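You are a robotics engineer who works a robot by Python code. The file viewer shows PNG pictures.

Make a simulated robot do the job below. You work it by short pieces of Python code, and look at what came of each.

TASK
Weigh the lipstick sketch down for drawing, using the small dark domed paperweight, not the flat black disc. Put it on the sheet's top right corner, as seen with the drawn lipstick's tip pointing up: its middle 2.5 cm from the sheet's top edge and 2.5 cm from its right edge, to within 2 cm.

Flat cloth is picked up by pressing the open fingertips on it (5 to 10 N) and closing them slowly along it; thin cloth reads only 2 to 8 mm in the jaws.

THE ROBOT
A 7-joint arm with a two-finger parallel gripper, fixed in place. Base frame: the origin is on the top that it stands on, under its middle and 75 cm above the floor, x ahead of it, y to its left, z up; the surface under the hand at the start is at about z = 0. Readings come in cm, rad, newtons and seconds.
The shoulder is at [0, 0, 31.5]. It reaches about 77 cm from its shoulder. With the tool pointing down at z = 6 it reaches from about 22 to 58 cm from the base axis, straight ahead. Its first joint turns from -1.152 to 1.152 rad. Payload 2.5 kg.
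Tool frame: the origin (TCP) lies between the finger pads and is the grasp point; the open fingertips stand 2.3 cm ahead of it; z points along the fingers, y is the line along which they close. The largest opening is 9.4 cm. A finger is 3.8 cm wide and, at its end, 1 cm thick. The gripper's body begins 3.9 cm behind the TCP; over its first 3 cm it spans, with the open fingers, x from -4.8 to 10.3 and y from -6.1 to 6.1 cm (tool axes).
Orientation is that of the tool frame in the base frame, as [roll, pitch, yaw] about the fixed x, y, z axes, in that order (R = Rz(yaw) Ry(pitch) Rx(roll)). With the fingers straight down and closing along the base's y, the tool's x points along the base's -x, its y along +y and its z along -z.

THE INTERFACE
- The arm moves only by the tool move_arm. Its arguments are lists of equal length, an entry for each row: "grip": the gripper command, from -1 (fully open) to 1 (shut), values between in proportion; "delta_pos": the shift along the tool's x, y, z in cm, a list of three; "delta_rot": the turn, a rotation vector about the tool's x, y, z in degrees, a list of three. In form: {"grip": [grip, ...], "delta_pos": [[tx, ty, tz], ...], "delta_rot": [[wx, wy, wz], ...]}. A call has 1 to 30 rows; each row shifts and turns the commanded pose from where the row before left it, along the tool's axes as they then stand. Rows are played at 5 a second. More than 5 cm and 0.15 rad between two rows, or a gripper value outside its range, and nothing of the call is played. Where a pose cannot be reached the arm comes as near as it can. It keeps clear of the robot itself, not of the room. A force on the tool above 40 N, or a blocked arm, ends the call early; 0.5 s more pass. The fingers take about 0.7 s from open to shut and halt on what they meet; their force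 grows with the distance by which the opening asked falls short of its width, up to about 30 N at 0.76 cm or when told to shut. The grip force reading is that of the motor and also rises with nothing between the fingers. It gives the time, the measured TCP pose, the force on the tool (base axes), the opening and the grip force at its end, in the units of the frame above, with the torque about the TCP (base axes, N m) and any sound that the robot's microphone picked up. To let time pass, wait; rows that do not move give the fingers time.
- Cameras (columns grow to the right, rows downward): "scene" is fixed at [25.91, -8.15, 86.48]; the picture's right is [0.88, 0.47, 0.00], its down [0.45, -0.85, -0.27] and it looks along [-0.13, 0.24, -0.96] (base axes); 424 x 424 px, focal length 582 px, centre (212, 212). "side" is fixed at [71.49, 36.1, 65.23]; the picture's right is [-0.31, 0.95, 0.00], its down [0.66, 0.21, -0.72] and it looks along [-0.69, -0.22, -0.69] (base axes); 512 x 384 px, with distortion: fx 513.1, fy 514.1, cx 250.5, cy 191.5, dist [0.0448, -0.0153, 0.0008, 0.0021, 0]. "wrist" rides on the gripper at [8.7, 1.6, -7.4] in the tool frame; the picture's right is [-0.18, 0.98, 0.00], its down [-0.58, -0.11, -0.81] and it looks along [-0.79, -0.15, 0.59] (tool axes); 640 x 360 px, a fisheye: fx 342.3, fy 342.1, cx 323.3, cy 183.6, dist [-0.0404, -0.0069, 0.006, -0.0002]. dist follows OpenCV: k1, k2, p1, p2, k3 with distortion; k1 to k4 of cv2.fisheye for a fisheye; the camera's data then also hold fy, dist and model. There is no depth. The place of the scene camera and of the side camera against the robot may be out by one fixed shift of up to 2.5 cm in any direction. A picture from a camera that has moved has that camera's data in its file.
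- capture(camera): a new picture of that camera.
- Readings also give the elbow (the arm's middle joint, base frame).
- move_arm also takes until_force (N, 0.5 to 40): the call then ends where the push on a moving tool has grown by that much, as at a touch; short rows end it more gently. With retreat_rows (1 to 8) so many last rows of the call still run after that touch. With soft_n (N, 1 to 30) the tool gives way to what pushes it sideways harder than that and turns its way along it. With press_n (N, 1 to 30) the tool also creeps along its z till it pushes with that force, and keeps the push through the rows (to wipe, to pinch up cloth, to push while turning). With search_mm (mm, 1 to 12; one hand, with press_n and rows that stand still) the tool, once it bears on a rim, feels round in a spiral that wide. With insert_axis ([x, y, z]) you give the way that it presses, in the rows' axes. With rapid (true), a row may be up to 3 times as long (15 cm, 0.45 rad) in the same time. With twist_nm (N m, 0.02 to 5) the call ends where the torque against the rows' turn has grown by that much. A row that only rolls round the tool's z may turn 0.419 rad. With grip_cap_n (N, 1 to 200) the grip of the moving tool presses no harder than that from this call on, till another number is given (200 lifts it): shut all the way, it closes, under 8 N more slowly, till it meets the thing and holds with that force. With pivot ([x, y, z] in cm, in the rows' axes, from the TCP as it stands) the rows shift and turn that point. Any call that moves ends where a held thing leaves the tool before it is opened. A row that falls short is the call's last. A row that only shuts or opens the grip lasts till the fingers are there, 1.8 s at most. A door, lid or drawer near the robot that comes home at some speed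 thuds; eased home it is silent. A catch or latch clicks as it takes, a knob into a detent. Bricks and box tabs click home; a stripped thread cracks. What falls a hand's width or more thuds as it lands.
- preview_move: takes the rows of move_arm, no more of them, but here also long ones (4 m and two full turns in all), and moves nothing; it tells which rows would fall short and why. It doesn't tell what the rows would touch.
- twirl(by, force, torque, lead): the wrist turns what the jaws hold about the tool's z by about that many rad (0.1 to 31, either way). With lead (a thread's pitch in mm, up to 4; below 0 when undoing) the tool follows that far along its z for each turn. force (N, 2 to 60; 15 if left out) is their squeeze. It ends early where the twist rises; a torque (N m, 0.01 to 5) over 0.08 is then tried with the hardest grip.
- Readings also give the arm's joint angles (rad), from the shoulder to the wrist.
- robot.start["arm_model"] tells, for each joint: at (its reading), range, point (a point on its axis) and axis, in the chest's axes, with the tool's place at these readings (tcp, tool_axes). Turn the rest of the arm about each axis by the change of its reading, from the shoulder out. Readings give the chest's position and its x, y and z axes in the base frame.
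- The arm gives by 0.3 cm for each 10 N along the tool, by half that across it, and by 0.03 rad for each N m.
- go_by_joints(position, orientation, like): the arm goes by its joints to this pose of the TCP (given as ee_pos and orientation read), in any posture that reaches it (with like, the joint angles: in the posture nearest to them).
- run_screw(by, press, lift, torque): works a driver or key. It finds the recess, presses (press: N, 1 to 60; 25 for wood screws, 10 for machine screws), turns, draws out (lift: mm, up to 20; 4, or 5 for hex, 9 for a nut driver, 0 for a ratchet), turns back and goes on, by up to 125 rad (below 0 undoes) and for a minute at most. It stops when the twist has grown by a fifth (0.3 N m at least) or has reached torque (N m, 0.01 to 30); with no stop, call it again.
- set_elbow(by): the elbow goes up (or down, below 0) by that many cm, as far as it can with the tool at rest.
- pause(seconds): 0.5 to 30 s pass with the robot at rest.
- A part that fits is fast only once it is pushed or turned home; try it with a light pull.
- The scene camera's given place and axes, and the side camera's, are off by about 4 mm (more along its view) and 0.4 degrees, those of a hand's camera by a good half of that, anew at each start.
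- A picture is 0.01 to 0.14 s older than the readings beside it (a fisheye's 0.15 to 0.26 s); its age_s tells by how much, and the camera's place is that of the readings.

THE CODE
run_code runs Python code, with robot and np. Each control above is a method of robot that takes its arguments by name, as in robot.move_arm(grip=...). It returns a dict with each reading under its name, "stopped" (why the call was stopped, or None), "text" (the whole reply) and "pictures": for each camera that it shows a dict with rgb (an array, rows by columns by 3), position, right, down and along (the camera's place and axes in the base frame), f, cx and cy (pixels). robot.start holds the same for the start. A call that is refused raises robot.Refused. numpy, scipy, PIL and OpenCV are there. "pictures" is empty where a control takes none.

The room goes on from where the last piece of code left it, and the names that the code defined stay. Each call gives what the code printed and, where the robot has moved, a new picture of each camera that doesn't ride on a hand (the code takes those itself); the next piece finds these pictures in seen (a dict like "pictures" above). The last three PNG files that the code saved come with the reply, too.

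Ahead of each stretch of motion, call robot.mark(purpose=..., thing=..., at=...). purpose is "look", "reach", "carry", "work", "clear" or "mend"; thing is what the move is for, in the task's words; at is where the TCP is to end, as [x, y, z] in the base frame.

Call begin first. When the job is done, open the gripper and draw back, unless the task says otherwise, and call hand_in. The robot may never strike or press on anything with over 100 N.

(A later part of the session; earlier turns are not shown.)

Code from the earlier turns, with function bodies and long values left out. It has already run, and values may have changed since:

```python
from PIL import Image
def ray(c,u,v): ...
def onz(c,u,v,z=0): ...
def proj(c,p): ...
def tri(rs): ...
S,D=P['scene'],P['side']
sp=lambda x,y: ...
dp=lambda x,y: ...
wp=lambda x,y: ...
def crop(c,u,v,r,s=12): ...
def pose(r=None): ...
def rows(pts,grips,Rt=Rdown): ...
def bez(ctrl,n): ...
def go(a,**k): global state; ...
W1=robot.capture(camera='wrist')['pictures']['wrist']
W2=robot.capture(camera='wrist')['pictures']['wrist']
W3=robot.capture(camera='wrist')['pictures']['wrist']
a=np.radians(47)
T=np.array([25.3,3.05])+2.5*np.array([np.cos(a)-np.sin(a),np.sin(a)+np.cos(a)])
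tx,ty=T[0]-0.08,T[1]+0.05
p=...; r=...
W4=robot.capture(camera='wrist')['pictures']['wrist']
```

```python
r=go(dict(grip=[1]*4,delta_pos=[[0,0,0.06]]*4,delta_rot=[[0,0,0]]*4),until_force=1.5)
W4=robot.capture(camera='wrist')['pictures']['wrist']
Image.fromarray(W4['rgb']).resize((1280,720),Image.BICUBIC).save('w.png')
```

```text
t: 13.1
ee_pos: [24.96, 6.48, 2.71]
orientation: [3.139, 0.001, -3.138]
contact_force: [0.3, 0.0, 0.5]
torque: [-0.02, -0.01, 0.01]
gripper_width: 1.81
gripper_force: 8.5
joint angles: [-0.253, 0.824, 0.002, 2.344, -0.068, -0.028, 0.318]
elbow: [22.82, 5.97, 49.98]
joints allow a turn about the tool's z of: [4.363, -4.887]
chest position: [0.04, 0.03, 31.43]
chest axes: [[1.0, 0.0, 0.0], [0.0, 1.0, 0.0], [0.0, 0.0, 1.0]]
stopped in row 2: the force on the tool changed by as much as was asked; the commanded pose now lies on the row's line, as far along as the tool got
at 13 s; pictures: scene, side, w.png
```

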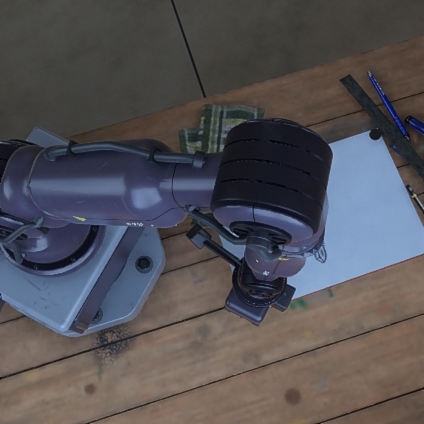

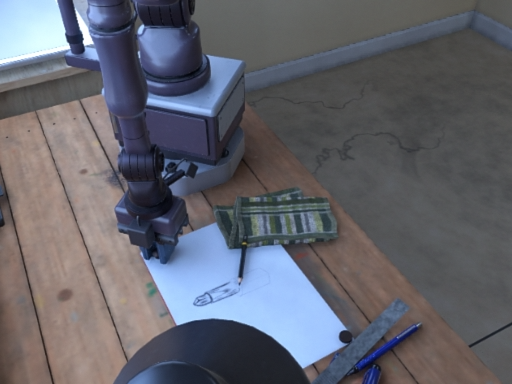

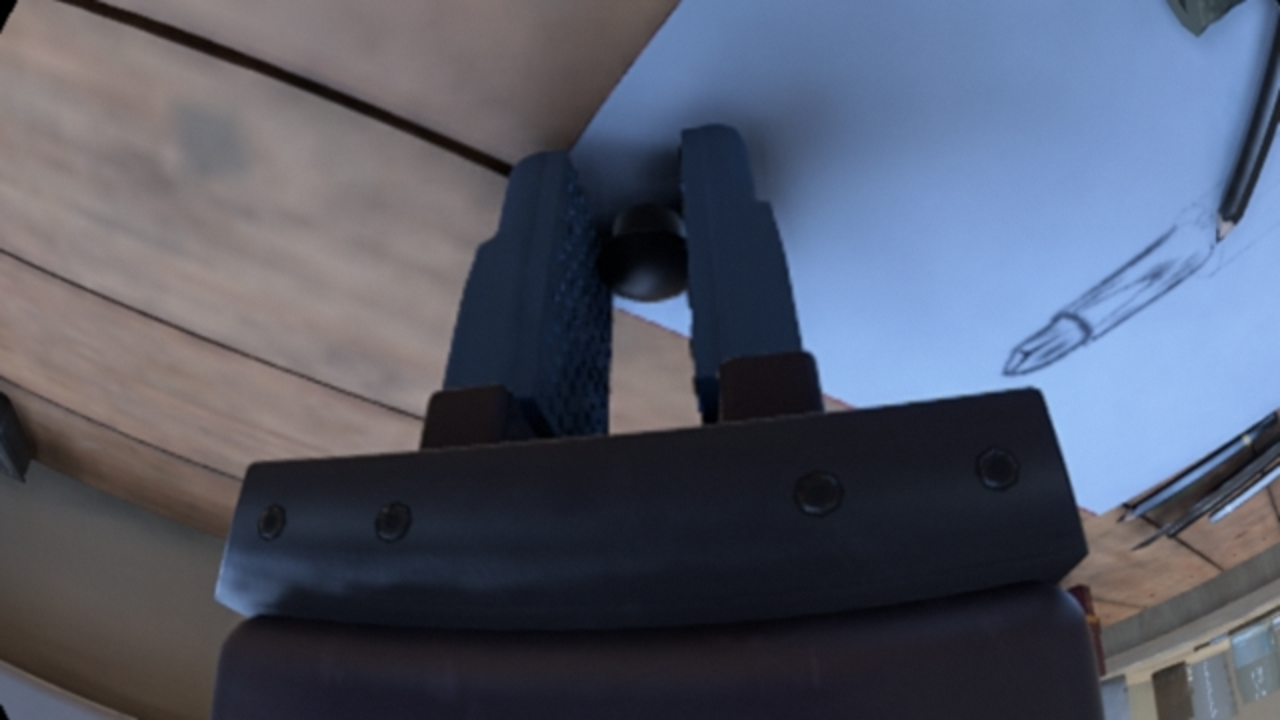

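```python
E=[22,14,21]
robot.mark(purpose='clear',thing='small dark domed paperweight',at=E)
p,_=pose()
pts=[p]*3+bez([p,p+[0,0,8],p+[0,0,14],E],12)
g=[0.55,0.35,0.1]+[0.1,0.1,0.0,-0.2,-0.4,-0.6,-0.8,-1,-1,-1,-1,-1]
A=rows(pts,g,Rt=pose()[1])
pv=robot.preview_move(**A)['text'];print(pv)
if 'every row' in pv:
    r=go(A)
W5=robot.capture(camera='wrist')['pictures']['wrist']
Image.fromarray(W5['rgb']).resize((1280,720),Image.BICUBIC).save('w.png')
S5=robot.capture(camera='scene')['pictures']['scene'];D5=robot.capture(camera='side')['pictures']['side']
Image.fromarray(S5['rgb']).crop((180,90,424,334)).resize((1220,1220),Image.BICUBIC).save('s.png')
Image.fromarray(D5['rgb']).crop((120,170,420,384)).resize((1200,856),Image.BICUBIC).save('d.png')
```

```text
every row is in reach
t: 16.6
ee_pos: [22.08, 14.19, 20.87]
orientation: [-3.142, 0.001, -3.138]
contact_force: [0.7, 0.2, 0.0]
torque: [0.0, -0.03, -0.01]
gripper_width: 9.38
gripper_force: 0.1
joint angles: [-0.466, 0.133, 0.113, 2.391, -0.026, 0.62, 0.599]
elbow: [6.09, 3.27, 61.06]
joints allow a turn about the tool's z of: [2.443, -4.712]
chest position: [0.04, 0.03, 31.43]
chest axes: [[1.0, 0.0, 0.0], [0.0, 1.0, 0.0], [0.0, 0.0, 1.0]]
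at 17 s; pictures: scene, side, w.png, s.png, d.png
```

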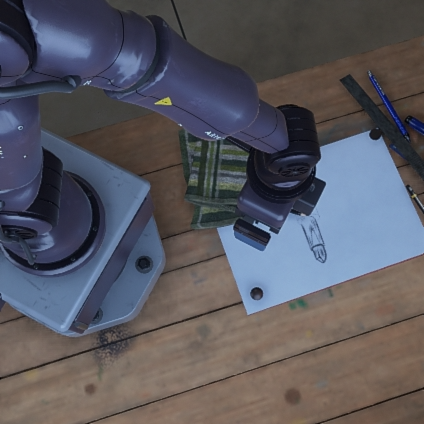

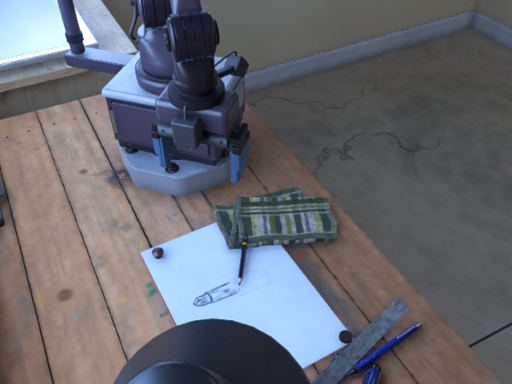

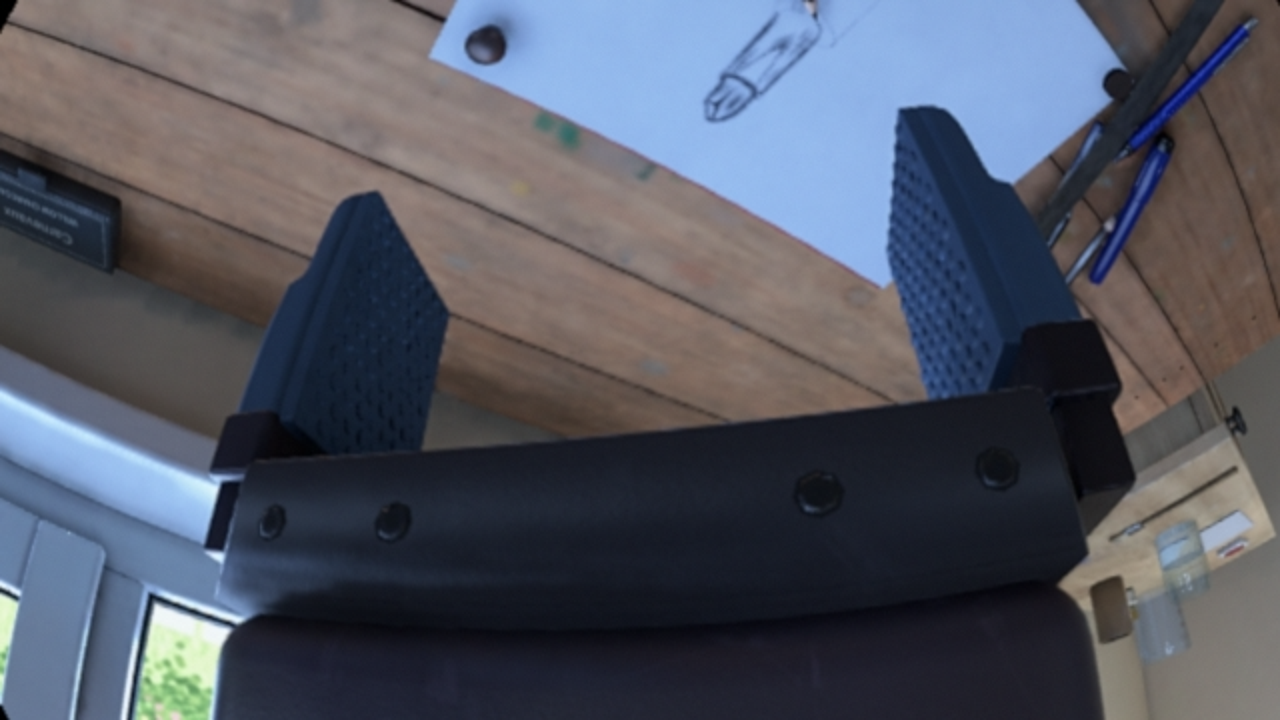

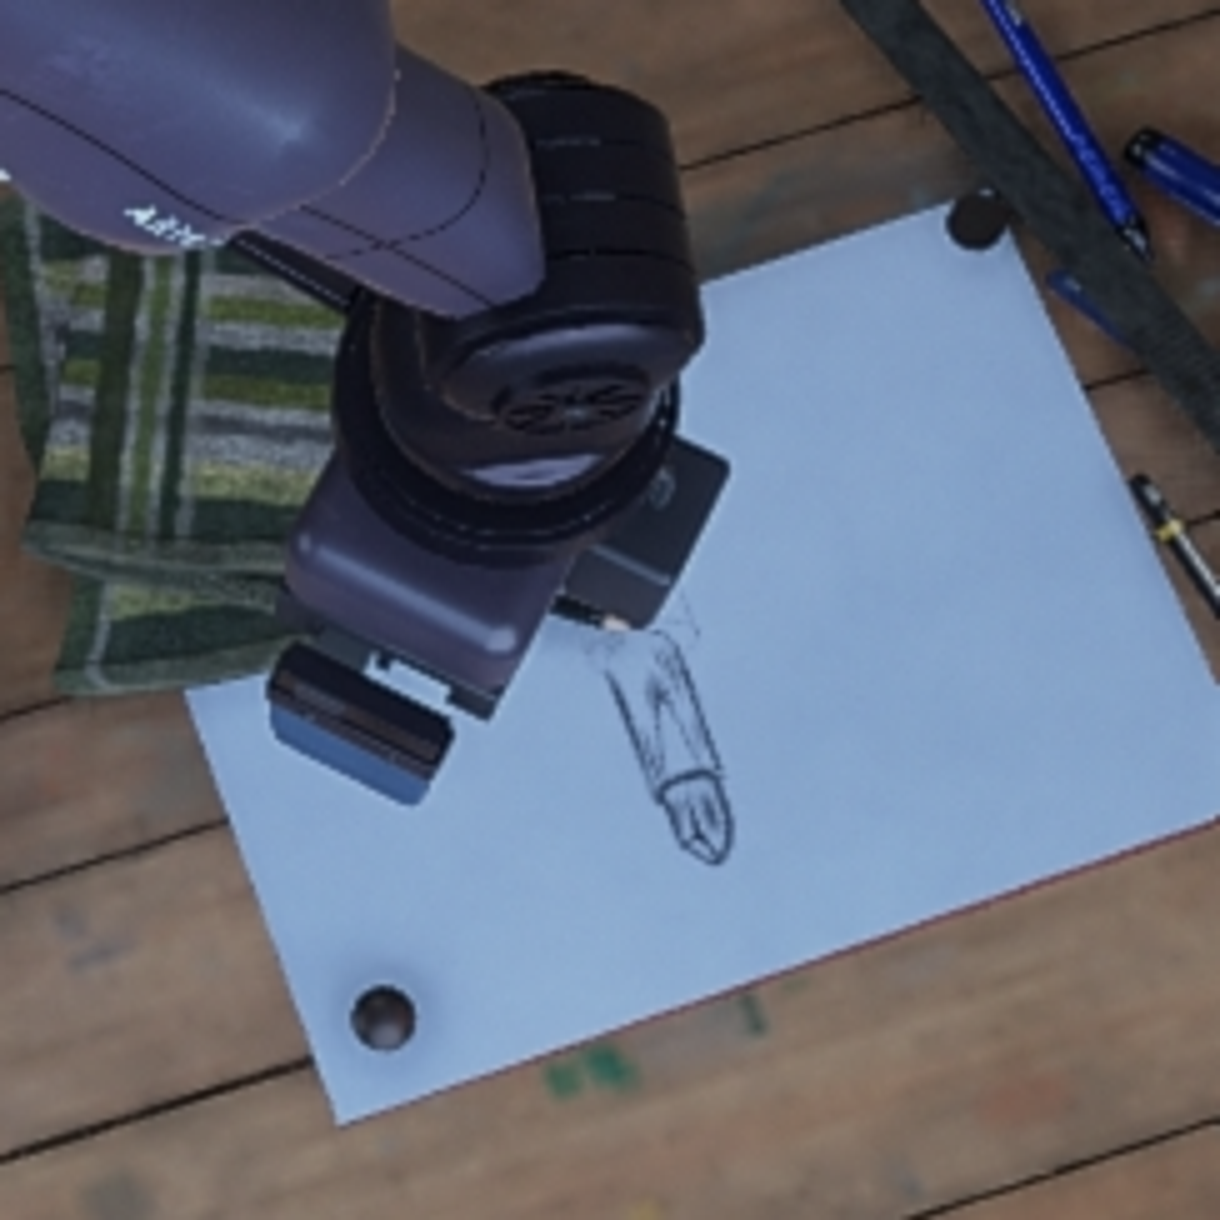

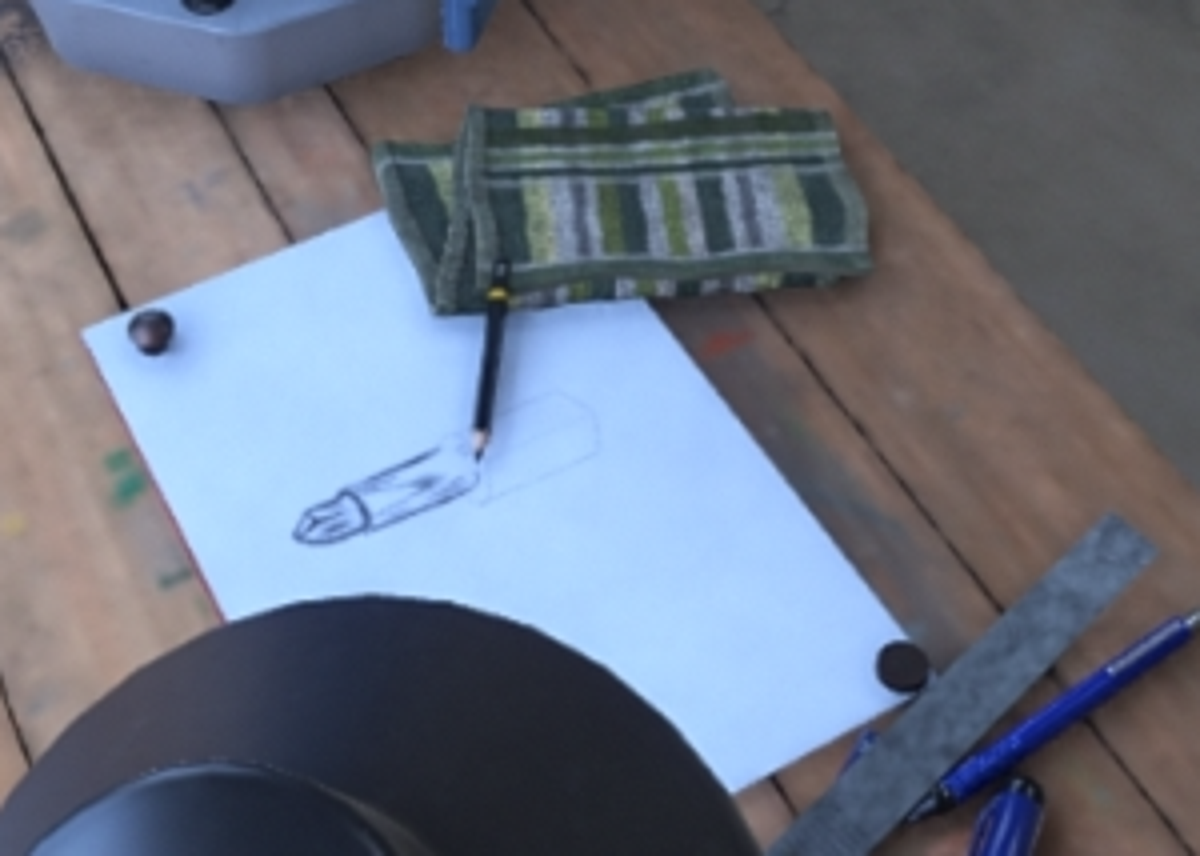

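```python
c=onz(S5,*sp(339,1125));m=onz(S5,*sp(384,1017),1.1)
for nme,q in [('top',(1219,817)),('right',(186,690))]:
    e=(onz(S5,*sp(*q))-c)[:2];e/=np.linalg.norm(e);d=(m-c)[:2]
    print(nme,abs(e[0]*d[1]-e[1]*d[0]))
print('sheet shift',c-onz(S,*sp(337,1128)))
```

```text
top 2.4331215999250655
right 2.2056140284633994
sheet shift [0.01 0.11 0.  ]
at 17 s; pictures: none, as the robot has not moved
```

Request:
hand_in()

```text
Handed in.
```

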